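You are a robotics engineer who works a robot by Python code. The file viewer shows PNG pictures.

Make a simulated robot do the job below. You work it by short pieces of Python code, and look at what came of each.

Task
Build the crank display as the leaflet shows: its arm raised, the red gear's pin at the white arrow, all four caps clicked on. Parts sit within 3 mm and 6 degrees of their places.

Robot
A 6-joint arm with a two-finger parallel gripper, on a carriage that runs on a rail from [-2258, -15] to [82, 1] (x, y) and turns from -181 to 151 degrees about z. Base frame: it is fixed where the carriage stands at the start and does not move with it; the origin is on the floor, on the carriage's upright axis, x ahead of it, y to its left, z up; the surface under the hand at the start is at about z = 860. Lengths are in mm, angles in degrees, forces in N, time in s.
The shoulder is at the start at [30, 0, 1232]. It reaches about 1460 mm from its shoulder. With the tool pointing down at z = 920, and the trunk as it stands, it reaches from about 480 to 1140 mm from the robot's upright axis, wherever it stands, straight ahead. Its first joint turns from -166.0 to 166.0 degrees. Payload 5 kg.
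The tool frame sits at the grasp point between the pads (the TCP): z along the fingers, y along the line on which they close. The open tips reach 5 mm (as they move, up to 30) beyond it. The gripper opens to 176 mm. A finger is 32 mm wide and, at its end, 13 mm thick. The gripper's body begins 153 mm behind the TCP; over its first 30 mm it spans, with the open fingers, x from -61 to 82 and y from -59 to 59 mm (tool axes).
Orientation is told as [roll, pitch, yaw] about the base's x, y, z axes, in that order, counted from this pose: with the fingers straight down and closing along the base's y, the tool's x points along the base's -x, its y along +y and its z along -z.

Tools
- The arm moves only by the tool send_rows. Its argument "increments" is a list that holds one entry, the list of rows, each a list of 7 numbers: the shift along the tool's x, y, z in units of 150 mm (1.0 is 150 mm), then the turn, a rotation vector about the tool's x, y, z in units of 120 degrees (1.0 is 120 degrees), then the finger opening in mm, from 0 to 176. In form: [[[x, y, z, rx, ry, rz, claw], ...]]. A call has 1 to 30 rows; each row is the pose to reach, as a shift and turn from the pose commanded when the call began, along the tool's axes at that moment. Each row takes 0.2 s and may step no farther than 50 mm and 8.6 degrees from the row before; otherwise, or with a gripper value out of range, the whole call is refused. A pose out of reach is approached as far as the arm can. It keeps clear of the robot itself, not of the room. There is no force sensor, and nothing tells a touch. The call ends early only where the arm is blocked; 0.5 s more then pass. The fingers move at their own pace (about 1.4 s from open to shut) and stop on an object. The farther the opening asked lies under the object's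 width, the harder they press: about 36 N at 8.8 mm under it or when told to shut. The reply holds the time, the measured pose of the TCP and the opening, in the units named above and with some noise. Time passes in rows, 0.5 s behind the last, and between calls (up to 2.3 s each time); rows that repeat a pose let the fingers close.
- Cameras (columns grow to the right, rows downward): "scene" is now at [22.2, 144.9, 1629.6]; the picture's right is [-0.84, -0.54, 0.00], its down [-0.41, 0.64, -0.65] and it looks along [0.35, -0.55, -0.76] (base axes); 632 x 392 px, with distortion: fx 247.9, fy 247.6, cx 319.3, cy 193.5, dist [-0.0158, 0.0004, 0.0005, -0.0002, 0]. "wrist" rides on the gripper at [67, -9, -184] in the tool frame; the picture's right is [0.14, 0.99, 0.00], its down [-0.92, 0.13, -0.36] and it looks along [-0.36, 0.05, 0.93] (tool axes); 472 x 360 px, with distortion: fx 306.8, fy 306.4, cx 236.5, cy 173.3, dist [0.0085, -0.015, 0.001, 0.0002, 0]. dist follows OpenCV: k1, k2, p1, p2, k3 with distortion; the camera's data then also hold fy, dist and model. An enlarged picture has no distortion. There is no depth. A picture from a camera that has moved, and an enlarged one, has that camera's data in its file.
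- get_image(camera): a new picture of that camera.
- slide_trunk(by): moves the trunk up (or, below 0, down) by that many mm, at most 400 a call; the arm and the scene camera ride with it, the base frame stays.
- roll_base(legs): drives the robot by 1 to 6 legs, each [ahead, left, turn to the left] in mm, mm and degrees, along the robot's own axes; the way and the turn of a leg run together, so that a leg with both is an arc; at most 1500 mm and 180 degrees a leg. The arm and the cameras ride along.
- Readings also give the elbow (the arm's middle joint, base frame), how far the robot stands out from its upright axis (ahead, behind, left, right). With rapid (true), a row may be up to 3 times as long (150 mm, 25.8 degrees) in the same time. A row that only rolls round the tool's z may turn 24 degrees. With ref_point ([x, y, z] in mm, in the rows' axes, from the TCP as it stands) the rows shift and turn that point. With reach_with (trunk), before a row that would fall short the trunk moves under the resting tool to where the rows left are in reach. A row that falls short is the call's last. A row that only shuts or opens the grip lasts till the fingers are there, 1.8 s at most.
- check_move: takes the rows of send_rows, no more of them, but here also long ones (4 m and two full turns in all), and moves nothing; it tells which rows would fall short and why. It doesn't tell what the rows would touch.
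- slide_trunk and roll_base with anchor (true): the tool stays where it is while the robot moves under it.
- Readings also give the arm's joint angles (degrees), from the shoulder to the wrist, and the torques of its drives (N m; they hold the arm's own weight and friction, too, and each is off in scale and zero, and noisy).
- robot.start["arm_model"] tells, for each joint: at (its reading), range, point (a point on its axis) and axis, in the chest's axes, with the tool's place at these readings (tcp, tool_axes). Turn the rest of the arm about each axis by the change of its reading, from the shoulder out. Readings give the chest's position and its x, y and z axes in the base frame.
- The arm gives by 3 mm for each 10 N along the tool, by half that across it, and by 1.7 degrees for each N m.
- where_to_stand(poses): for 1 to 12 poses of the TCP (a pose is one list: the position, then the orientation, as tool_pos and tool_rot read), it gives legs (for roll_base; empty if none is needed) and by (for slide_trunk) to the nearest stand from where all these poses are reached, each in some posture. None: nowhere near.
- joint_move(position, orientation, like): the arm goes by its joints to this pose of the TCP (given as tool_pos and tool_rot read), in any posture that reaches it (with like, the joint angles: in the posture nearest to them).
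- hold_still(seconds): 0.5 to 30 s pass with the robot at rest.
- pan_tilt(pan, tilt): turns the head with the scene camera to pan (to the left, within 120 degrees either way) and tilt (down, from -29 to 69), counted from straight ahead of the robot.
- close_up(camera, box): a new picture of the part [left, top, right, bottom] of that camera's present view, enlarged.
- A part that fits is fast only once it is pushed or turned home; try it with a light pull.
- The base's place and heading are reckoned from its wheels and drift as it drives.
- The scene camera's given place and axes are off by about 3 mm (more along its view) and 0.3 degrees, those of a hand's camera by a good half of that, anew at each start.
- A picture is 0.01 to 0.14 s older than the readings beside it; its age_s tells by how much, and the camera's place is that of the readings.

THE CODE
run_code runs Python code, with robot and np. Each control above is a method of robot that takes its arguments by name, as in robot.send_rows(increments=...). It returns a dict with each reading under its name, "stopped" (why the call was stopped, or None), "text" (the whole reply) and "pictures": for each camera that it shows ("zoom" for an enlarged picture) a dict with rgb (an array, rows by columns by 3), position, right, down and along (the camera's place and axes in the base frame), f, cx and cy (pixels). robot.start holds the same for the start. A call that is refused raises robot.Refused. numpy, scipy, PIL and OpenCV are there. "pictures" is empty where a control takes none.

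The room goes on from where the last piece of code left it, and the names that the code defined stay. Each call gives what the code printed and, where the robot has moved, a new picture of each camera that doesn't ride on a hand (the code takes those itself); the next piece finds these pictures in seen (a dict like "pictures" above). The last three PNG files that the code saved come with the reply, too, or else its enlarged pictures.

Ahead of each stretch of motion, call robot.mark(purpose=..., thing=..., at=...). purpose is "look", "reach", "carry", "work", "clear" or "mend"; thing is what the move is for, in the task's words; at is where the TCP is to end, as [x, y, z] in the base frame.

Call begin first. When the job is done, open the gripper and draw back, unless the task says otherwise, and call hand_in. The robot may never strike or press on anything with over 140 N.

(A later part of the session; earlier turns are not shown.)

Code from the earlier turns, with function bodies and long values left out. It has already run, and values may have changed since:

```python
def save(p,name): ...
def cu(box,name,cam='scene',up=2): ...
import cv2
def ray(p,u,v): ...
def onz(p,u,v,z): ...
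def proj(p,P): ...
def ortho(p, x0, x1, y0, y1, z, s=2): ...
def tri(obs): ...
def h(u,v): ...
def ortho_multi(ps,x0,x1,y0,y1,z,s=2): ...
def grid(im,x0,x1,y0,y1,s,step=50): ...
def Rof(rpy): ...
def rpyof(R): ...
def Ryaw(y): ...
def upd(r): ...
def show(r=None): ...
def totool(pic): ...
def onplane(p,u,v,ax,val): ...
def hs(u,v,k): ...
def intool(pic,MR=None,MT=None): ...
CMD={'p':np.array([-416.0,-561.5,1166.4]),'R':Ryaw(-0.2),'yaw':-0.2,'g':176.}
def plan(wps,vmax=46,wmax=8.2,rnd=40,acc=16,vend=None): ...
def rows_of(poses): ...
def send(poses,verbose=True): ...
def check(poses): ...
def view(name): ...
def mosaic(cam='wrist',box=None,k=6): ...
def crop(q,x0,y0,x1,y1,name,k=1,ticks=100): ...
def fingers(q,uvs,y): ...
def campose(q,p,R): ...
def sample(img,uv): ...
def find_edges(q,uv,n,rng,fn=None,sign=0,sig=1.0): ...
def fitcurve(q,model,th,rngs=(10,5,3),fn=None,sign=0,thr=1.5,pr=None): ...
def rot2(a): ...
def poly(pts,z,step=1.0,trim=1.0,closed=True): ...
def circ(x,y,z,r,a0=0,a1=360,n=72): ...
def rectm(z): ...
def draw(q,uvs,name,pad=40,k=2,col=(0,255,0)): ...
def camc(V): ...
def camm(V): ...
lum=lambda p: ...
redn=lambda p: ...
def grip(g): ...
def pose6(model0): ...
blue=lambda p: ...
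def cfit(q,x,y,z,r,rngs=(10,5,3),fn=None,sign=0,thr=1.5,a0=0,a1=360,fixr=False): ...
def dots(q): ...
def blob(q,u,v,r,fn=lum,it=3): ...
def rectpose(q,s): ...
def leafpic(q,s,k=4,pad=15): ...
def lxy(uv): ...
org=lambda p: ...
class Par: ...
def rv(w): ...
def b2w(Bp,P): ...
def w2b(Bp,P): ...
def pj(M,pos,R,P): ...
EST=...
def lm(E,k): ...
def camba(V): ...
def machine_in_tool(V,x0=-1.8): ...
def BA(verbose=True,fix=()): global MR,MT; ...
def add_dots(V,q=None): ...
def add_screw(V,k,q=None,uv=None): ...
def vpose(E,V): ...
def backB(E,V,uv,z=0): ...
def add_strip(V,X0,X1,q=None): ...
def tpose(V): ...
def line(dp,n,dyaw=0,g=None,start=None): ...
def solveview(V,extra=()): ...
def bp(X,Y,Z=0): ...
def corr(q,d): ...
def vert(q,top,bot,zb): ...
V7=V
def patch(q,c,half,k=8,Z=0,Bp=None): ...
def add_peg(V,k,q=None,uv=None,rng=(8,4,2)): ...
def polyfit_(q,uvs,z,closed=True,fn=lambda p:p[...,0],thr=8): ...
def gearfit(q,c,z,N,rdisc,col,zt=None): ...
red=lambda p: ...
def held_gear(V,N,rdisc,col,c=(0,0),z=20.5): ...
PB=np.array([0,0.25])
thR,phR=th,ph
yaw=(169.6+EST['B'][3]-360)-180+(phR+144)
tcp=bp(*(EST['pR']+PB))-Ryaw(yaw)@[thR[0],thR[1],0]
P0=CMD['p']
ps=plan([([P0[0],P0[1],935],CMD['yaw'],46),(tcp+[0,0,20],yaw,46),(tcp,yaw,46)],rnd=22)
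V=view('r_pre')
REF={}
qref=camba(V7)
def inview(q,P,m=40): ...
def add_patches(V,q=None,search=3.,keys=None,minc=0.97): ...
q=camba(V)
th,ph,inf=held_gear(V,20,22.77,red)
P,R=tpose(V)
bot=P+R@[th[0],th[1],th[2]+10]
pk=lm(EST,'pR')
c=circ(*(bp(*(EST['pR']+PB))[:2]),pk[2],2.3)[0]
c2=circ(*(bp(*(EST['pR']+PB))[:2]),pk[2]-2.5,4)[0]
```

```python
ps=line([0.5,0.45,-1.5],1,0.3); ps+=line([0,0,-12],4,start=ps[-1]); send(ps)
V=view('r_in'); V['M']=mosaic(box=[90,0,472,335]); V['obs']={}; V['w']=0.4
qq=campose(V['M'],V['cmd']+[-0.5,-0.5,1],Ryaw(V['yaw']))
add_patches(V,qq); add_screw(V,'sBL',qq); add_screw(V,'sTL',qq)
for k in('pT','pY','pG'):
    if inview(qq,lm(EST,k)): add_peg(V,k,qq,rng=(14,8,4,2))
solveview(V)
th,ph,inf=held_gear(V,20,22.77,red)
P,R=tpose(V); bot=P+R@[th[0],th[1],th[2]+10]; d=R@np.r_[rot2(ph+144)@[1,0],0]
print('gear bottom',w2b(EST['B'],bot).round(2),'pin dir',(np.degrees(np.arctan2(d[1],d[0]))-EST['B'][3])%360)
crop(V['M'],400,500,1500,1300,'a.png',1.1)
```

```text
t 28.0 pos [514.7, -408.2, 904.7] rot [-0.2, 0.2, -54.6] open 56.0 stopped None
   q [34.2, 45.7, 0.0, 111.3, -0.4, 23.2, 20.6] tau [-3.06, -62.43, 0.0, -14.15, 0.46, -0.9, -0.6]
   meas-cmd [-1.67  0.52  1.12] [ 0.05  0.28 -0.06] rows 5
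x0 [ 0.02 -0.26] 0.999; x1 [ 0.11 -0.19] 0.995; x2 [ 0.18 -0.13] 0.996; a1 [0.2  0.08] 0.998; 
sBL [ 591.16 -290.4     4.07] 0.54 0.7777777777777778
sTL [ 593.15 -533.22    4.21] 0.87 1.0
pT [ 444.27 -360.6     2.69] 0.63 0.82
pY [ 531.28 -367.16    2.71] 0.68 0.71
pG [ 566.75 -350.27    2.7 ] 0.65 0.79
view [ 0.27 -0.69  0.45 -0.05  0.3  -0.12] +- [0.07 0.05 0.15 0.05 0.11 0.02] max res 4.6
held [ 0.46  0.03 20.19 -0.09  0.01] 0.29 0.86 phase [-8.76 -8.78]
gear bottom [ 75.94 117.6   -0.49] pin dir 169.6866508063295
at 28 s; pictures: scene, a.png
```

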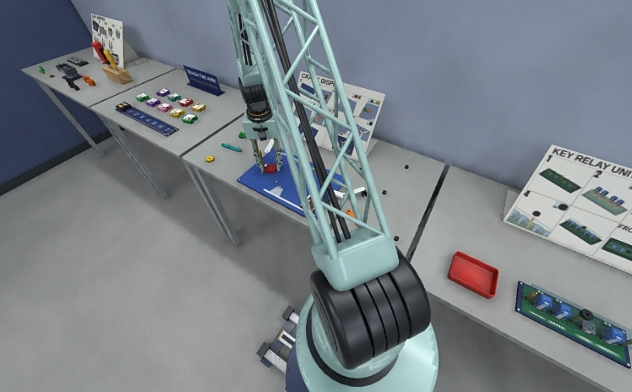

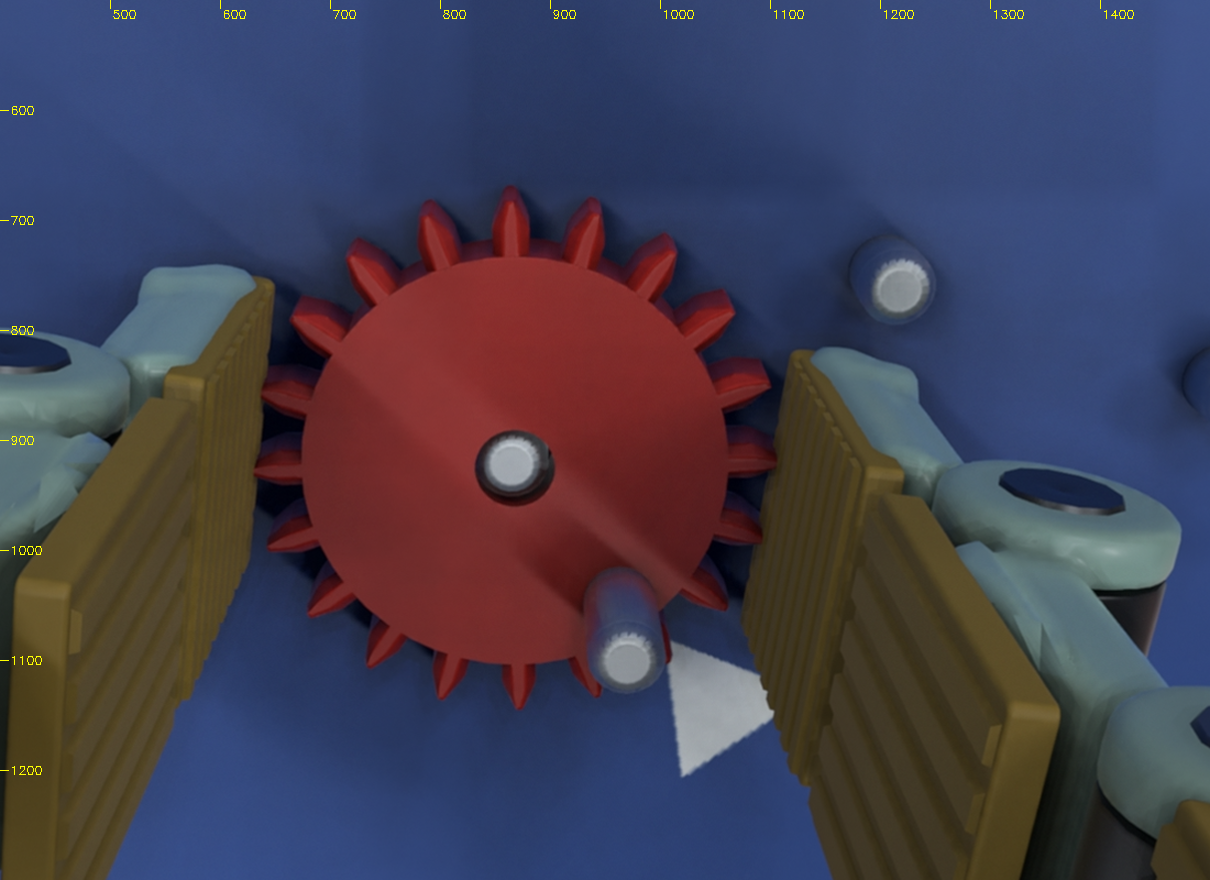

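```python
robot.mark(purpose='clear',thing='red gear',at=[516,-409,935])
P0=CMD['p'].copy(); y0=CMD['yaw']
send([(P0+[0,0,0.8],y0,46),(P0+[0,0,0.8],y0,64)])
robot.mark(purpose='reach',thing='yellow gear',at=[803,-315,893])
ps=plan([([P0[0],P0[1],945],y0,64),([802.3,-316,950],5,54),([802.3,-316,925],5,52)],rnd=25); check(ps); send(ps)
V=view('y_lo'); V['M']=mosaic(box=[60,0,400,240]); crop(V['M'],0,0,3000,3000,'a.png',0.7)
```

```text
t 28.8 pos [517.1, -408.4, 905.3] rot [-0.2, 0.2, -54.6] open 64.1 stopped None
   q [34.1, 45.6, 0.0, 111.3, -0.3, 23.2, 20.5] tau [0.29, -64.23, -0.92, -11.73, 0.0, -0.11, -0.34]
   meas-cmd [0.73 0.32 0.92] [ 0.05  0.28 -0.06] rows 2
every row is in reach
t 31.5 pos [803.3, -314.1, 924.0] rot [0.1, 0.2, 5.1] open 51.9 stopped None
   q [19.4, 56.5, 0.0, 77.6, 0.0, 46.1, -24.7] tau [-0.26, -77.61, 0.15, -21.47, -0.02, 0.13, -0.45]
   meas-cmd [ 1.   1.9 -1. ] [0.08 0.21 0.1 ] rows 11
at 31 s; pictures: scene, a.png
```

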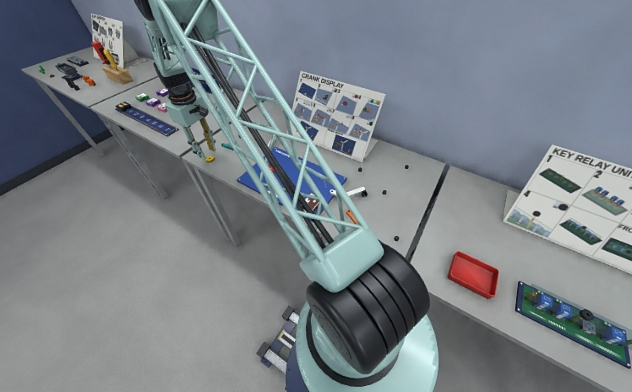

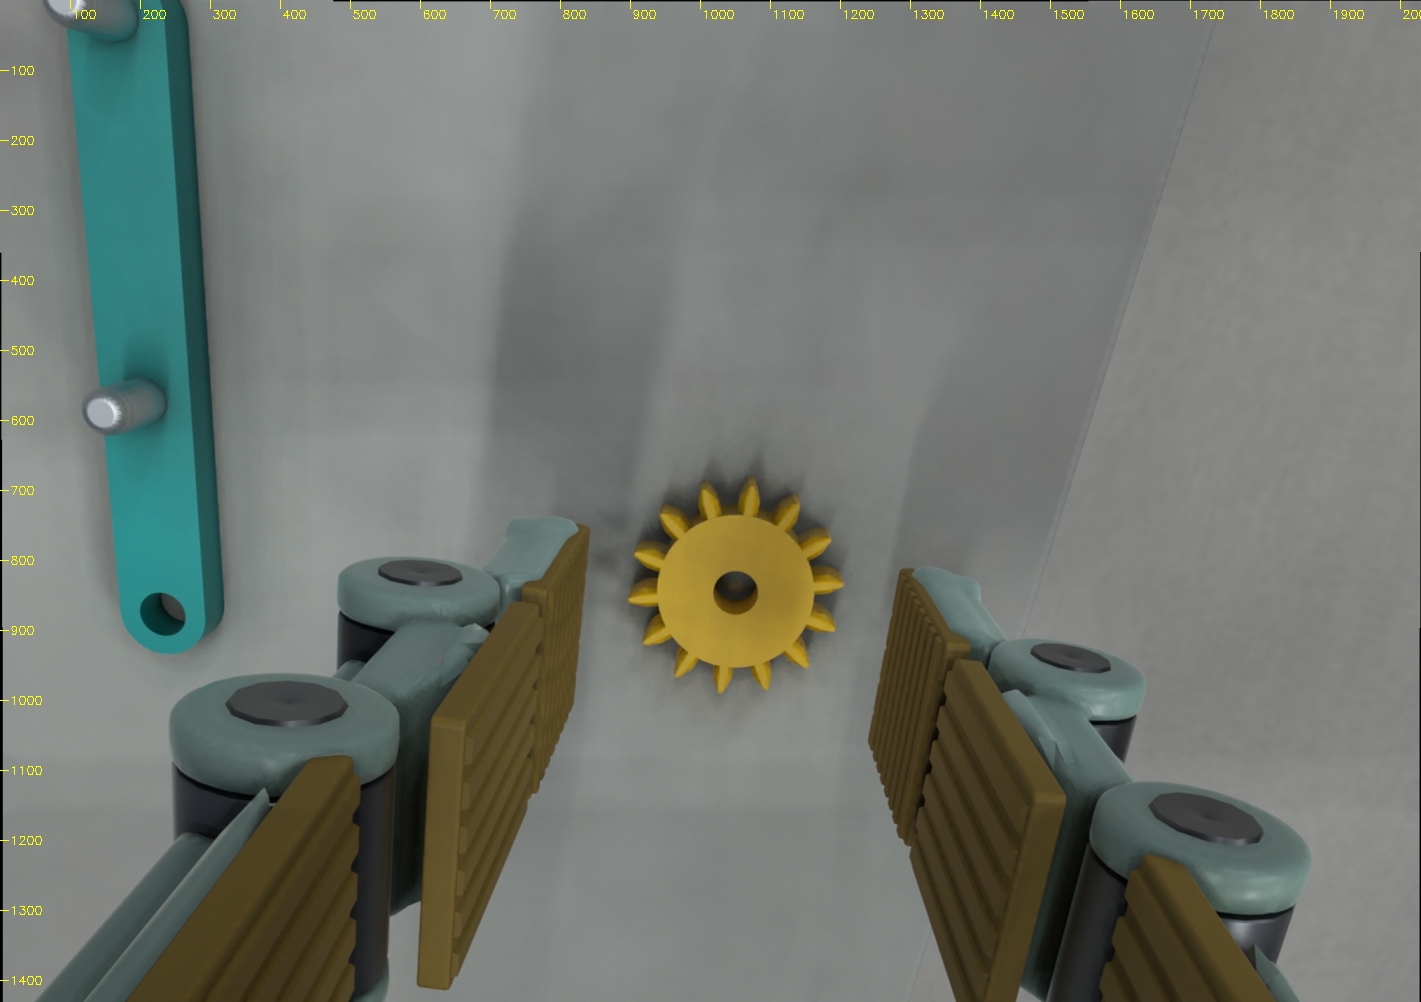

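```python
yel=lambda p:0.5*(p[...,0]+p[...,1])-p[...,2]
q=intool(V['M']); c=onplane(q,735/0.7,592/0.7,2,52.5)
th,ph,inf=held_gear(V,14,14.97,yel,c[:2],52.5); draw(V['M'],[inf['uv']],'a.png',pad=60,k=3)
print(CMD['p']+CMD['R']@th[:3])
for y in (26.5,27): fingers(V['M'],np.array([(590,527),(576,680),(901,570),(868,742)])/0.7,y)
```

```text
held [ 0.83  0.38 51.43  0.11 -0.13] 0.19 0.88 phase [0.82 0.78]
[ 801.43553863 -315.69649602  873.56876024]
[ 14.6 -26.5  30.6] [-13.8 -26.5  32.3] [15.6 26.5 25.7] [-16.2  26.5  26.3] 
[ 13.2 -27.   36.7] [-16.  -27.   38.4] [14.9 27.  28.6] [-17.4  27.   29.2]
at 31 s; pictures: a.png
```

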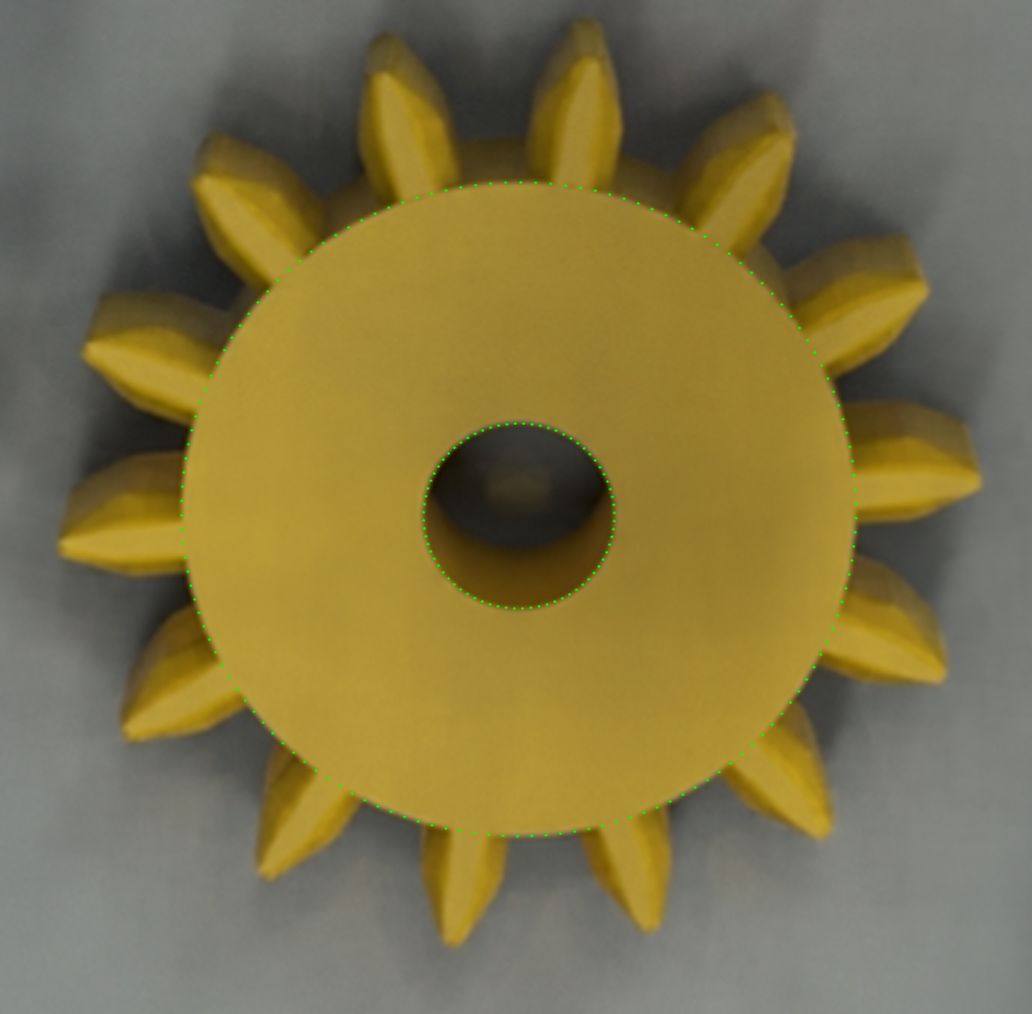

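```python
tg=CMD['p']+CMD['R']@[th[0],th[1],th[2]-20.3]
ps=plan([(tg,4.2,50)],acc=12); ps+=[(ps[-1][0],ps[-1][1],50),(ps[-1][0],ps[-1][1],30)]
send(ps)
V=view('y_grip'); V['M']=mosaic(box=[165,100,310,210]); crop(V['M'],0,0,3000,3000,'a.png',1.3)
thY,phY,inf=held_gear(V,14,14.97,yel)
```

```text
t 33.1 pos [800.9, -314.0, 895.5] rot [-0.3, 0.1, 4.2] open 40.4 stopped None
   q [19.3, 58.1, 0.0, 78.2, -0.4, 43.6, -23.5] tau [0.52, -79.88, 0.0, -19.32, -0.17, -0.12, -0.6]
   meas-cmd [-0.54  1.7   1.63] [-0.31  0.08  0.  ] rows 5
held [-0.71  0.05 21.3  -0.25  0.06] 0.25 0.9 phase [0.19 0.16]
at 33 s; pictures: scene, a.png
```

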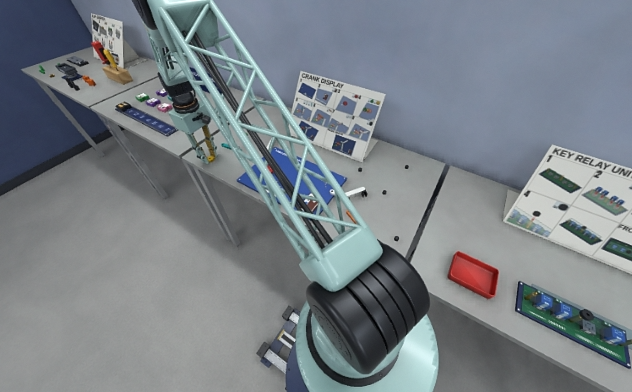

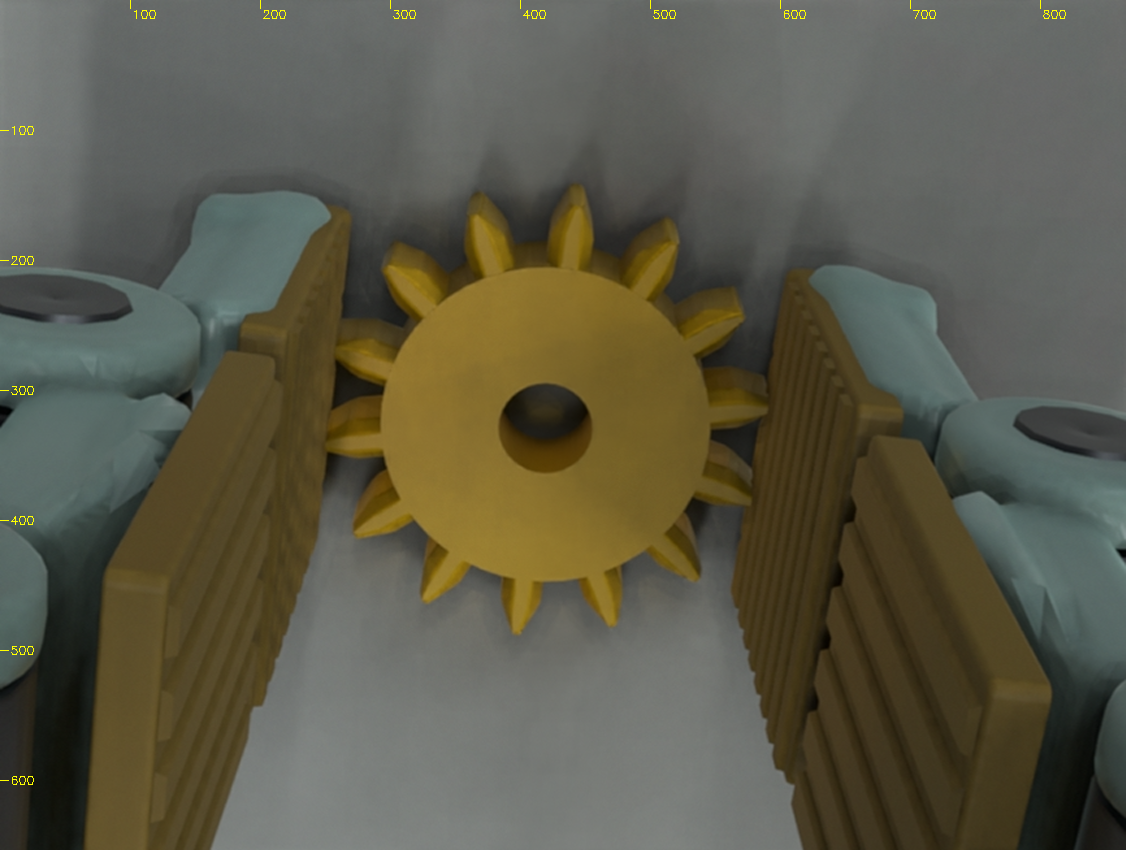

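```python
yaw=(64.02+EST['B'][3])-180+phY
tcp=bp(*(EST['pY']+PB))-Ryaw(yaw)@[thY[0],thY[1],0]; tcp[2]=EST['B'][2]+10+3+thY[2]+10
print(tcp,yaw)
robot.mark(purpose='carry',thing='yellow gear',at=[float(tcp[0]),float(tcp[1]),905.5])
P0=CMD['p']
ps=plan([([P0[0],P0[1],945],CMD['yaw'],30),(tcp+[0,0,27],yaw,30),(tcp+[0,0,2],yaw,30)],rnd=22); ps+=line([0,0,-2],1,start=ps[-1]); check(ps); send(ps)
V=view('y_pre'); V['M']=mosaic(box=[0,0,472,335]); crop(V['M'],0,0,3000,3000,'a.png',0.5)
```

```text
[ 531.73314024 -368.19056818  918.63496575] 64.61278570231698
every row is in reach
t 36.0 pos [531.2, -366.4, 920.7] rot [0.1, 0.2, 64.7] open 40.4 stopped None
   q [30.7, 44.1, 0.0, 112.6, -0.2, 23.3, -95.4] tau [0.16, -63.18, -1.93, -14.02, 0.09, -0.09, -0.36]
   meas-cmd [-0.53  1.79  2.07] [-0.14  0.18  0.09] rows 12
at 36 s; pictures: scene, a.png
```

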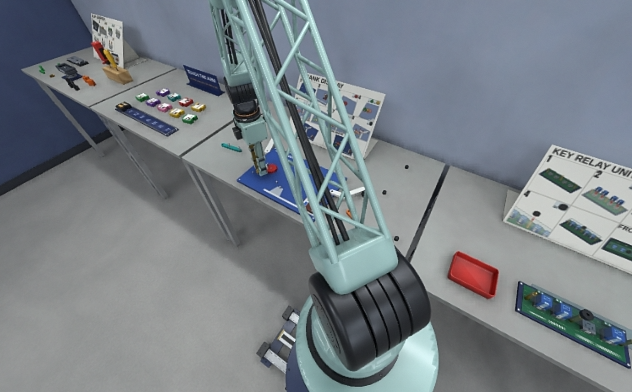

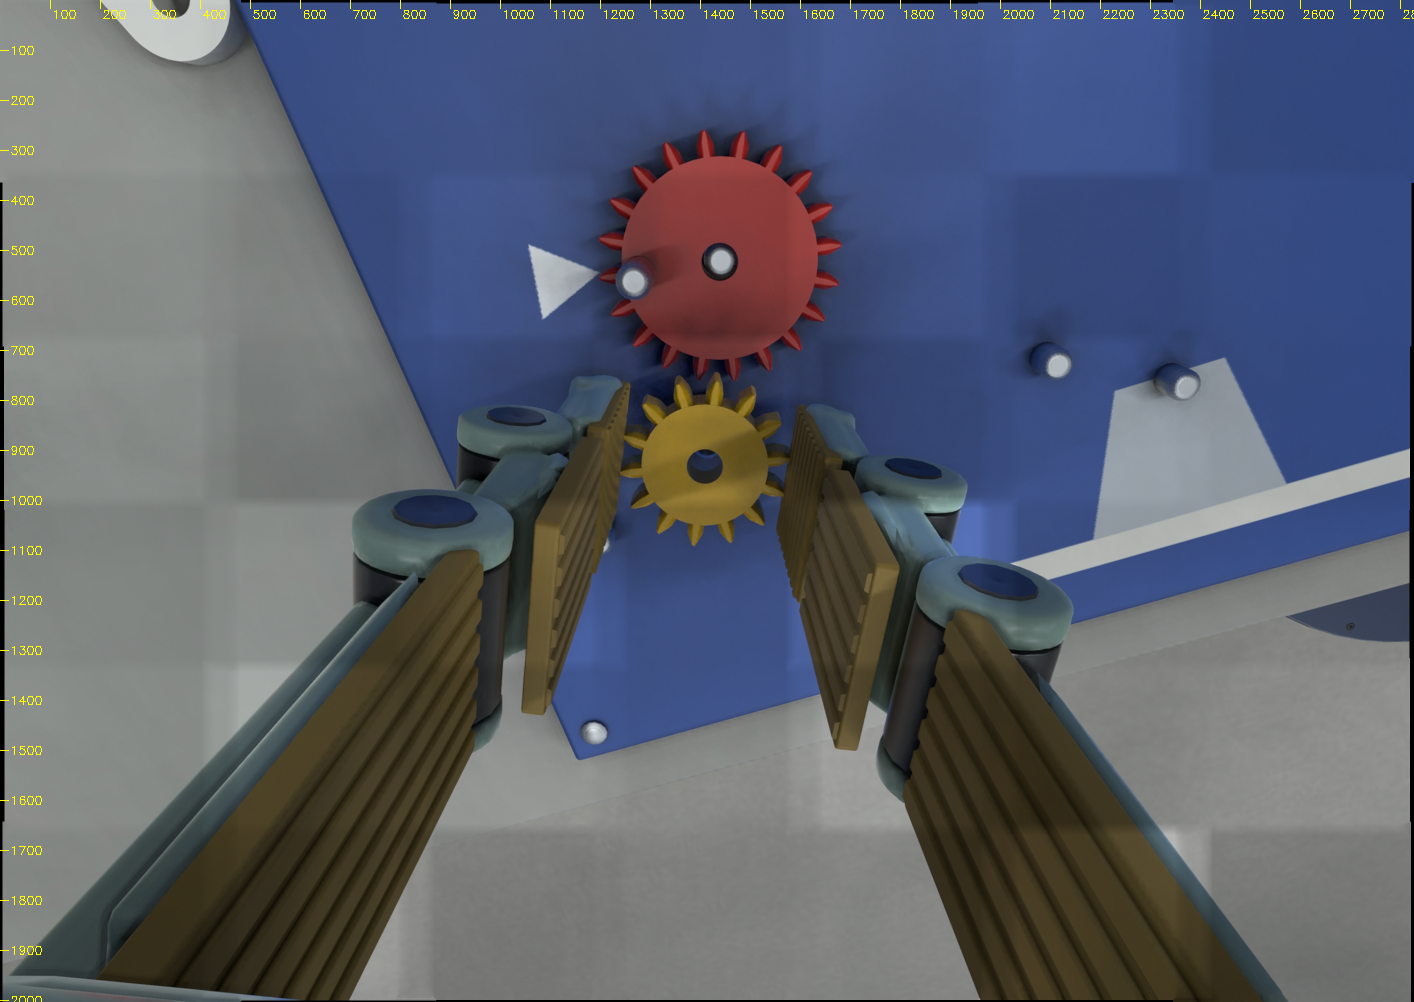

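```python
V['obs']={}; add_patches(V); add_screw(V,'sBL')
for k in('pT','pW','pR'): add_peg(V,k,rng=(14,8,4,2))
solveview(V); q=camba(V)
for k,uv in V['obs'].items(): print(k,(proj(q,lm(EST,k))-uv).round(1),end=' ')
print()
def azB(R,alpha):
    d=R@np.r_[rot2(alpha)@[1,0],0]; return (np.degrees(np.arctan2(d[1],d[0]))-EST['B'][3])%360
th,ph,inf=held_gear(V,14,14.97,yel,(-0.7,0),21.3)
P,R=tpose(V); bot=P+R@[th[0],th[1],th[2]+10]; print('gear bottom',w2b(EST['B'],bot).round(2),'peg',EST['pY']+PB,'tooth',azB(R,ph))
hole,disc,phw,uvs=gearfit(q,lm(EST,'pR'),EST['B'][2]+10,20,22.77,red,EST['B'][2]+8.5)
print('red centre',w2b(EST['B'],np.r_[disc[:2],0])[:2],'teeth',(phw-EST['B'][3])%18+162)
Pp=onz(q,634*2,281*2,EST['B'][2]+28); t2,inf2=cfit(q,Pp[0],Pp[1],Pp[2],2.5,(4,2),fn=lum); print('red pin',w2b(EST['B'],np.r_[t2[:2],0])[:2],np.linalg.norm(t2[:2]-disc[:2]))
crop(V['M'],1150,400,1700,1100,'a.png',1.6)
```

```text
a1 [ 1.16 -0.83] 0.999; a2 [ 1.14 -0.88] 0.999; t0 [ 0.84 -0.83] 0.999; t1 [ 0.87 -0.8 ] 0.999; t2 [ 0.74 -0.83] 0.999; t3 [ 0.69 -0.96] 0.999; 
sBL [ 590.36 -291.89    4.08] 0.51 0.9722222222222222
pT [ 444.02 -361.68    2.73] 0.67 0.82
pW [ 415.4  -347.14    2.67] 0.64 0.94
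pR [ 515.21 -408.91    3.44] 0.76 0.67
view [ 1.15  0.88  0.23 -0.07  0.14  0.07] +- [0.06 0.06 0.1  0.07 0.06 0.01] max res 3.6
a1 [ 0.  -0.2] a2 [0.1 0.1] t0 [-0.1 -0.5] t1 [-0.3 -0.3] t2 [ 0.2 -0.2] t3 [0.  0.3] sBL [0.4 0.7] pT [-1.3  1.3] pW [0.9 2.2] 
held [-0.66  0.04 21.11 -0.1   0.2 ] 0.34 0.88 phase [0.14 0.11]
gear bottom [58.81 75.43 13.43] peg [59.87367219 76.20360903] tooth 64.14246380409014
hole [ 516.05 -408.97    4.23] 0.1 1.0
disc [ 516.06 -408.97   22.74] 0.22 0.81
tooth phase [8.14 8.19] pitch 18.0
red centre [ 76.11857368 117.53406623] teeth 169.7586991655638
red pin [ 57.55006896 121.01545674] 18.892047196913214
at 36 s; pictures: a.png
```

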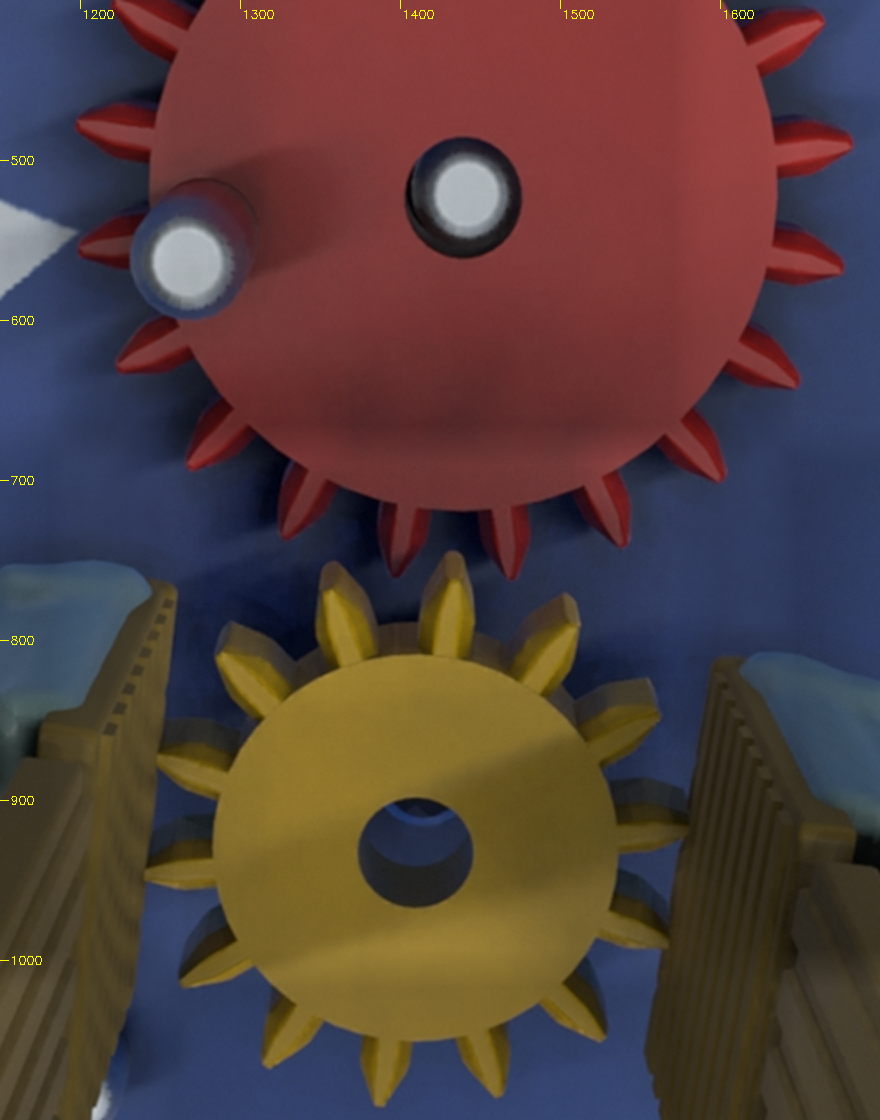

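```python
PB=np.array([-0.15,0.45])
ps=line([-0.85,-0.9,-2],1,-0.1); ps+=line([0,0,-12.7],4,start=ps[-1]); send(ps)
def locate(name,box,w=0.4,dz=1,screws=('sBL',),pegs=(),dxy=(0,0),keys=None):
    V=view(name); V['M']=mosaic(box=box); V['obs']={}; V['w']=w
    if 'BK' in globals(): V['B']=BK
    qq=campose(V['M'],V['cmd']+[dxy[0],dxy[1],dz],Ryaw(V['yaw']))
    add_patches(V,qq,keys=keys)
    for k in screws:
        if inview(qq,lm(EST,k)): add_screw(V,k,qq)
    for k in pegs:
        if inview(qq,lm(EST,k)): add_peg(V,k,qq,rng=(14,8,4,2))
    solveview(V); return V
V=locate('y_in',[150,0,472,290],pegs=('pT','pW'))
th,ph,inf=held_gear(V,14,14.97,yel,(-0.7,0),21.3)
P,R=tpose(V); bot=P+R@[th[0],th[1],th[2]+10]; print('gear bottom',w2b(EST['B'],bot).round(2),'tooth',azB(R,ph))
crop(V['M'],100,250,1000,1200,'a.png',1.1)
```

```text
t 37.4 pos [530.1, -368.4, 906.4] rot [0.0, 0.2, 64.7] open 40.4 stopped None
   q [30.8, 45.1, 0.0, 112.8, -0.2, 22.1, -95.5] tau [-0.38, -61.02, 0.29, -12.18, -0.03, -0.17, -0.44]
   meas-cmd [-0.78  0.69  2.47] [-0.18  0.09  0.19] rows 5
a1 [ 0.85 -0.96] 0.999; a2 [ 0.8  -1.03] 0.999; t0 [ 0.38 -0.8 ] 0.999; t1 [ 0.45 -0.77] 0.999; t2 [ 0.32 -0.75] 0.999; t3 [ 0.26 -0.78] 1.0; 
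sBL [ 590.82 -292.08    4.1 ] 0.67 0.9583333333333334
pT [ 444.75 -361.79    2.67] 0.53 0.83
pW [ 415.4  -347.06    2.99] 0.64 0.85
view [ 0.63  0.99  1.35 -0.16  0.06  0.14] +- [0.05 0.04 0.1  0.07 0.05 0.01] max res 5.3
held [-0.66  0.04 21.08 -0.2   0.  ] 0.3 0.89 phase [0.21 0.24]
gear bottom [60.13 76.25 -0.13] tooth 63.97219399416099
at 37 s; pictures: scene, a.png
```

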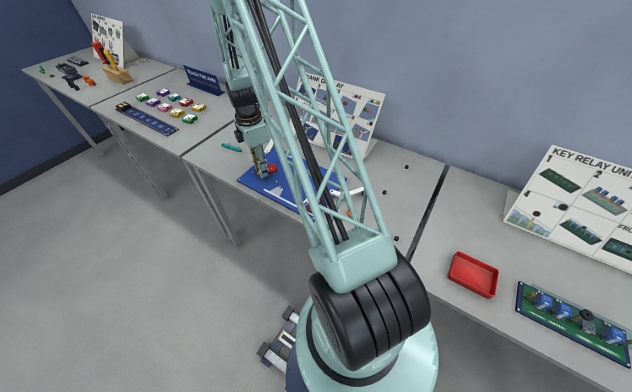

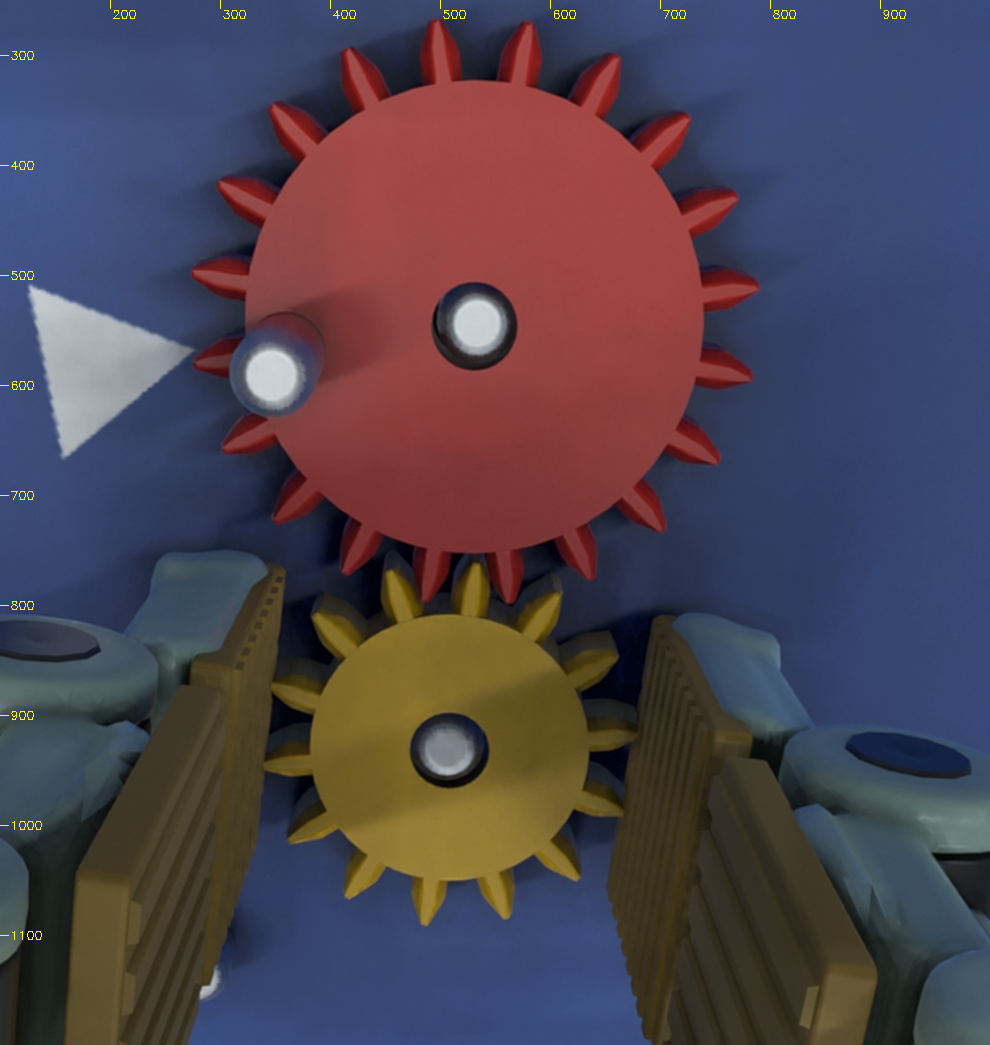

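```python
robot.mark(purpose='clear',thing='yellow gear',at=[531,-369,935])
P0=CMD['p'].copy(); y0=CMD['yaw']
send([(P0+[0,0,1.2],y0,30),(P0+[0,0,1.2],y0,48)])
robot.mark(purpose='reach',thing='green gear',at=[802,-531,893])
ps=plan([([P0[0],P0[1],950],y0,48),([801,-532,955],31.3,58),([801,-532,926],31.3,57)],rnd=25); check(ps); send(ps)
V=view('g_lo'); V['M']=mosaic(box=[130,0,472,240]); crop(V['M'],0,0,3000,3000,'a.png',0.7)
```

```text
t 38.1 pos [530.0, -368.4, 906.2] rot [0.0, 0.2, 64.7] open 47.8 stopped None
   q [30.8, 45.1, 0.0, 112.9, -0.2, 22.0, -95.5] tau [-0.05, -62.19, -0.41, -10.68, 0.04, 0.01, -0.5]
   meas-cmd [-0.88  0.69  1.07] [-0.18  0.09  0.19] rows 2
every row is in reach
t 41.0 pos [799.0, -529.9, 927.8] rot [0.1, -0.1, 31.4] open 57.4 stopped None
   q [30.9, 64.0, 0.0, 58.4, 0.0, 57.5, -62.6] tau [1.52, -86.43, -1.67, -21.78, 0.07, -0.03, -0.65]
   meas-cmd [-2.   2.1  1.8] [ 0.14 -0.03  0.1 ] rows 11
at 41 s; pictures: scene, a.png
```

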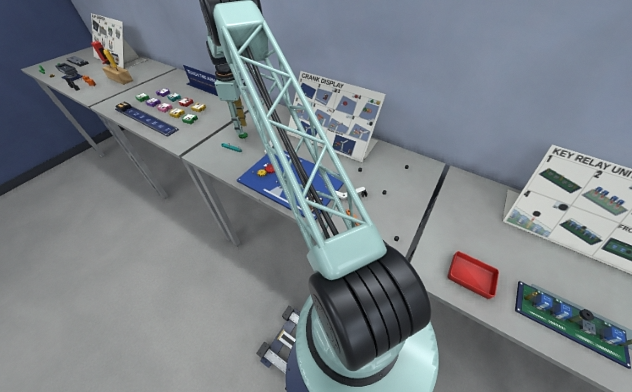

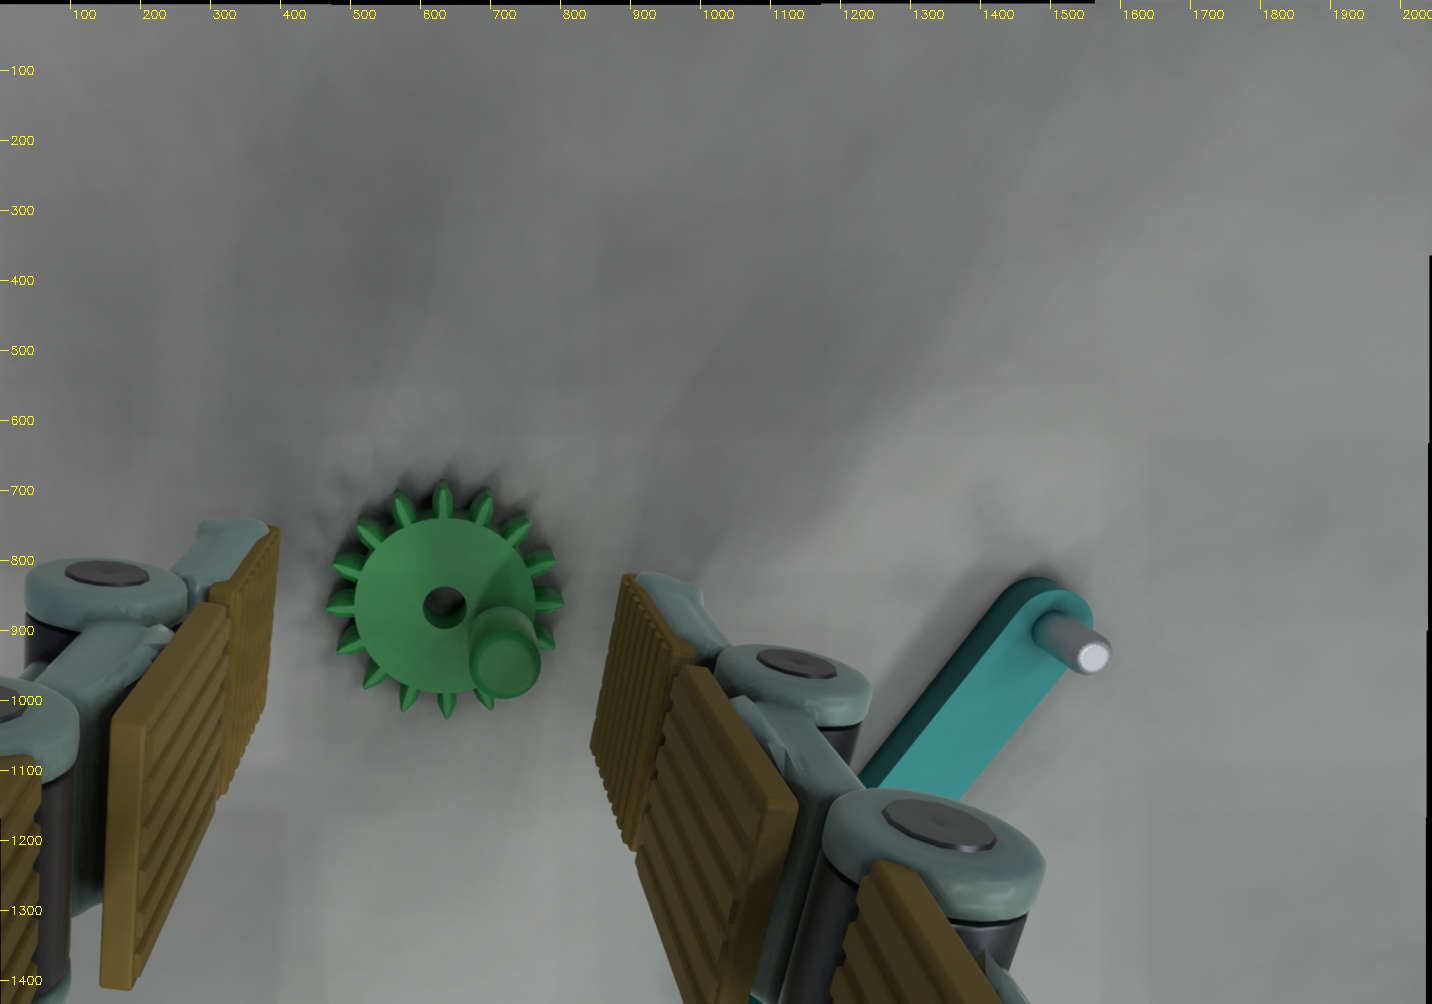

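```python
grn=lambda p:p[...,1]-0.5*(p[...,0]+p[...,2])
q=intool(V['M']); c=onplane(q,444/0.7,607/0.7,2,54)
th,ph,inf=held_gear(V,16,17.56,grn,c[:2],54); draw(V['M'],[inf['uv']],'a.png',pad=60,k=3)
print(CMD['p']+CMD['R']@th[:3])
for hk in (20,22,24):
    k=onplane(q,505/0.7,664/0.7,2,th[2]-hk)-th[:3]; print(hk,k.round(2),np.degrees(np.arctan2(k[1],k[0])))
```

```text
held [-2.26  1.26 54.49 -0.01  0.02] 0.21 0.78 phase [-9.04 -9.08]
[ 802.28083067 -529.75010774  871.51180961]
20 [ -3.28  11.39 -20.  ] 106.07972758925756
22 [ -2.63  11.19 -22.  ] 103.23622190347812
24 [ -1.98  11.   -24.  ] 100.22012355123883
at 41 s; pictures: a.png
```

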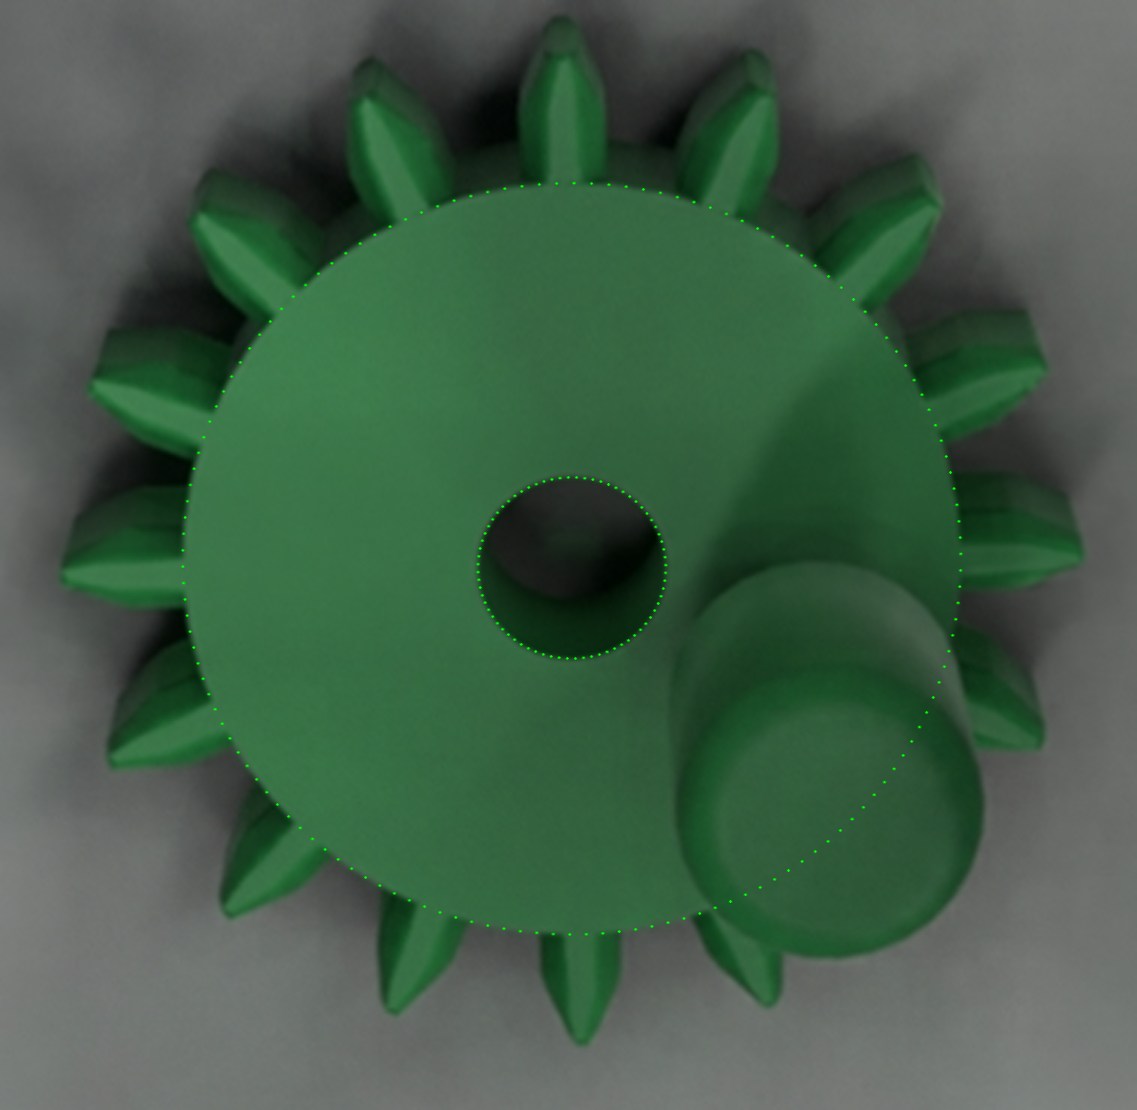

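```python
tg=CMD['p']+CMD['R']@[th[0],th[1],th[2]-20.8]
ps=plan([(tg,29.1,55)],acc=12); ps+=[(ps[-1][0],ps[-1][1],55),(ps[-1][0],ps[-1][1],35)]
send(ps)
V=view('g_grip'); V['M']=mosaic(box=[165,100,310,210]); crop(V['M'],0,0,3000,3000,'a.png',1.3)
thG,phG,inf=held_gear(V,16,17.56,grn)
```

```text
t 42.8 pos [800.5, -526.8, 892.9] rot [0.1, 0.1, 29.2] open 45.8 stopped None
   q [30.7, 66.0, 0.0, 58.2, 0.0, 55.8, -60.1] tau [-1.58, -84.36, -0.32, -20.28, -0.14, 0.02, -0.47]
   meas-cmd [-1.78  2.95  0.59] [0.04 0.14 0.1 ] rows 5
held [ 1.38  0.09 20.47 -0.02  0.03] 0.23 0.75 phase [-11.13  11.25]
at 43 s; pictures: scene, a.png
```

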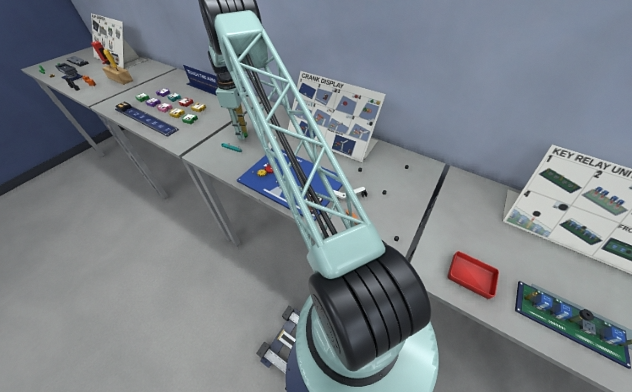

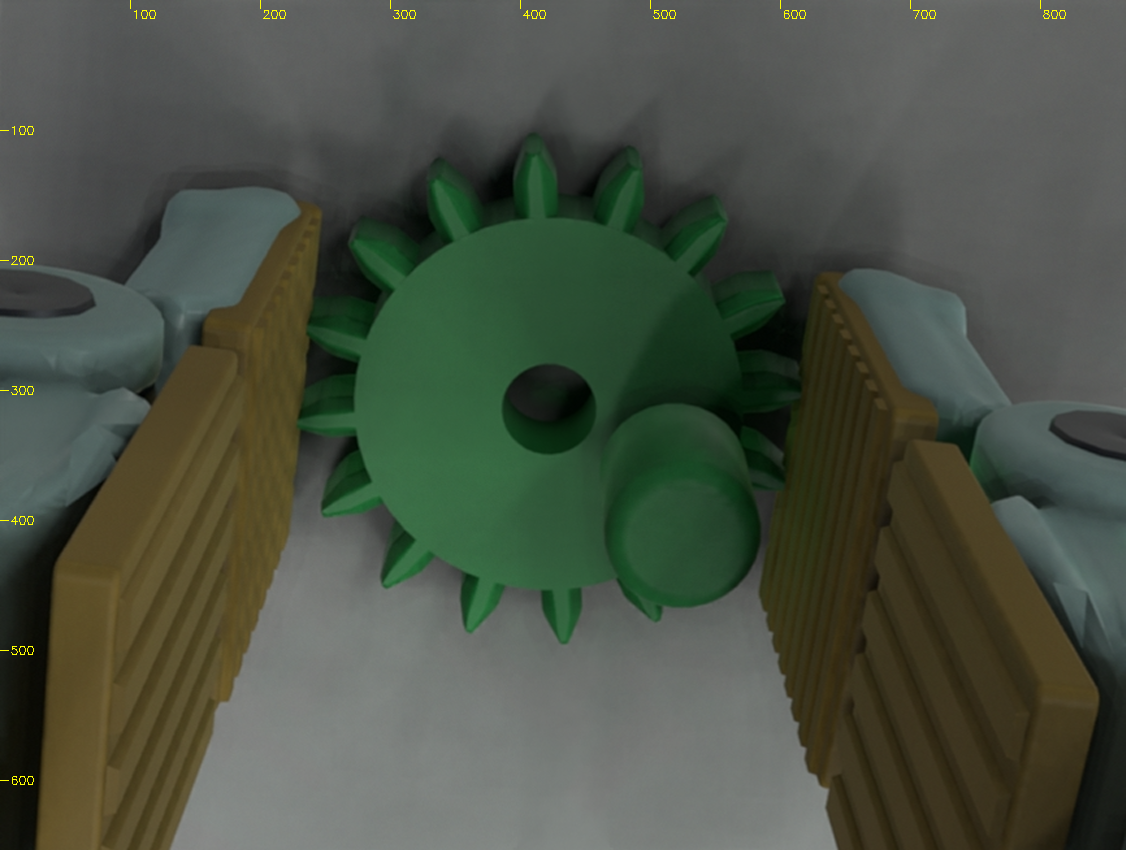

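```python
yaw=92.1+EST['B'][3]-180+101.3-360
tcp=bp(*(EST['pG']+PB))-Ryaw(yaw)@[thG[0],thG[1],0]+[-0.5,-0.5,0]; tcp[2]=EST['B'][2]+10+2.5+thG[2]+10
print(tcp,yaw)
robot.mark(purpose='carry',thing='green gear',at=[float(tcp[0]),float(tcp[1]),905])
P0=CMD['p']
ps=plan([([P0[0],P0[1],942],CMD['yaw']-6,35),(tcp+[0,0,24],yaw+4,35),(tcp+[0,0,2],yaw,35)],rnd=22,wmax=8.5,acc=18); ps+=line([0,0,-2],1,start=ps[-1]); print(len(ps)); check(ps); send(ps)
V=view('g_pre'); V['M']=mosaic(box=[0,0,472,335]); crop(V['M'],0,0,3000,3000,'a.png',0.5)
```

```text
[ 565.67663055 -351.61726265  917.30115994] -166.16638396114848
27
would fall short: row 24, 25, 26, 27 (row 24: joint 6 at its end (1 is at the shoulder); short by 2.0 mm and 53.0 degrees; another posture of the arm reaches the last pose; with reach_with the robot looks for a place from which the rows are in reach)
t 48.6 pos [565.1, -350.4, 917.6] rot [-0.2, -0.1, -166.1] open 45.8 stopped None
   q [28.4, 45.2, 0.0, 109.8, 0.4, 25.2, 137.2] tau [-0.57, -65.69, -0.2, -13.88, 0.15, 0.15, -0.48]
   meas-cmd [-0.58  1.22  0.3 ] [0.17 0.15 0.07] rows 27
at 49 s; pictures: scene, a.png
```

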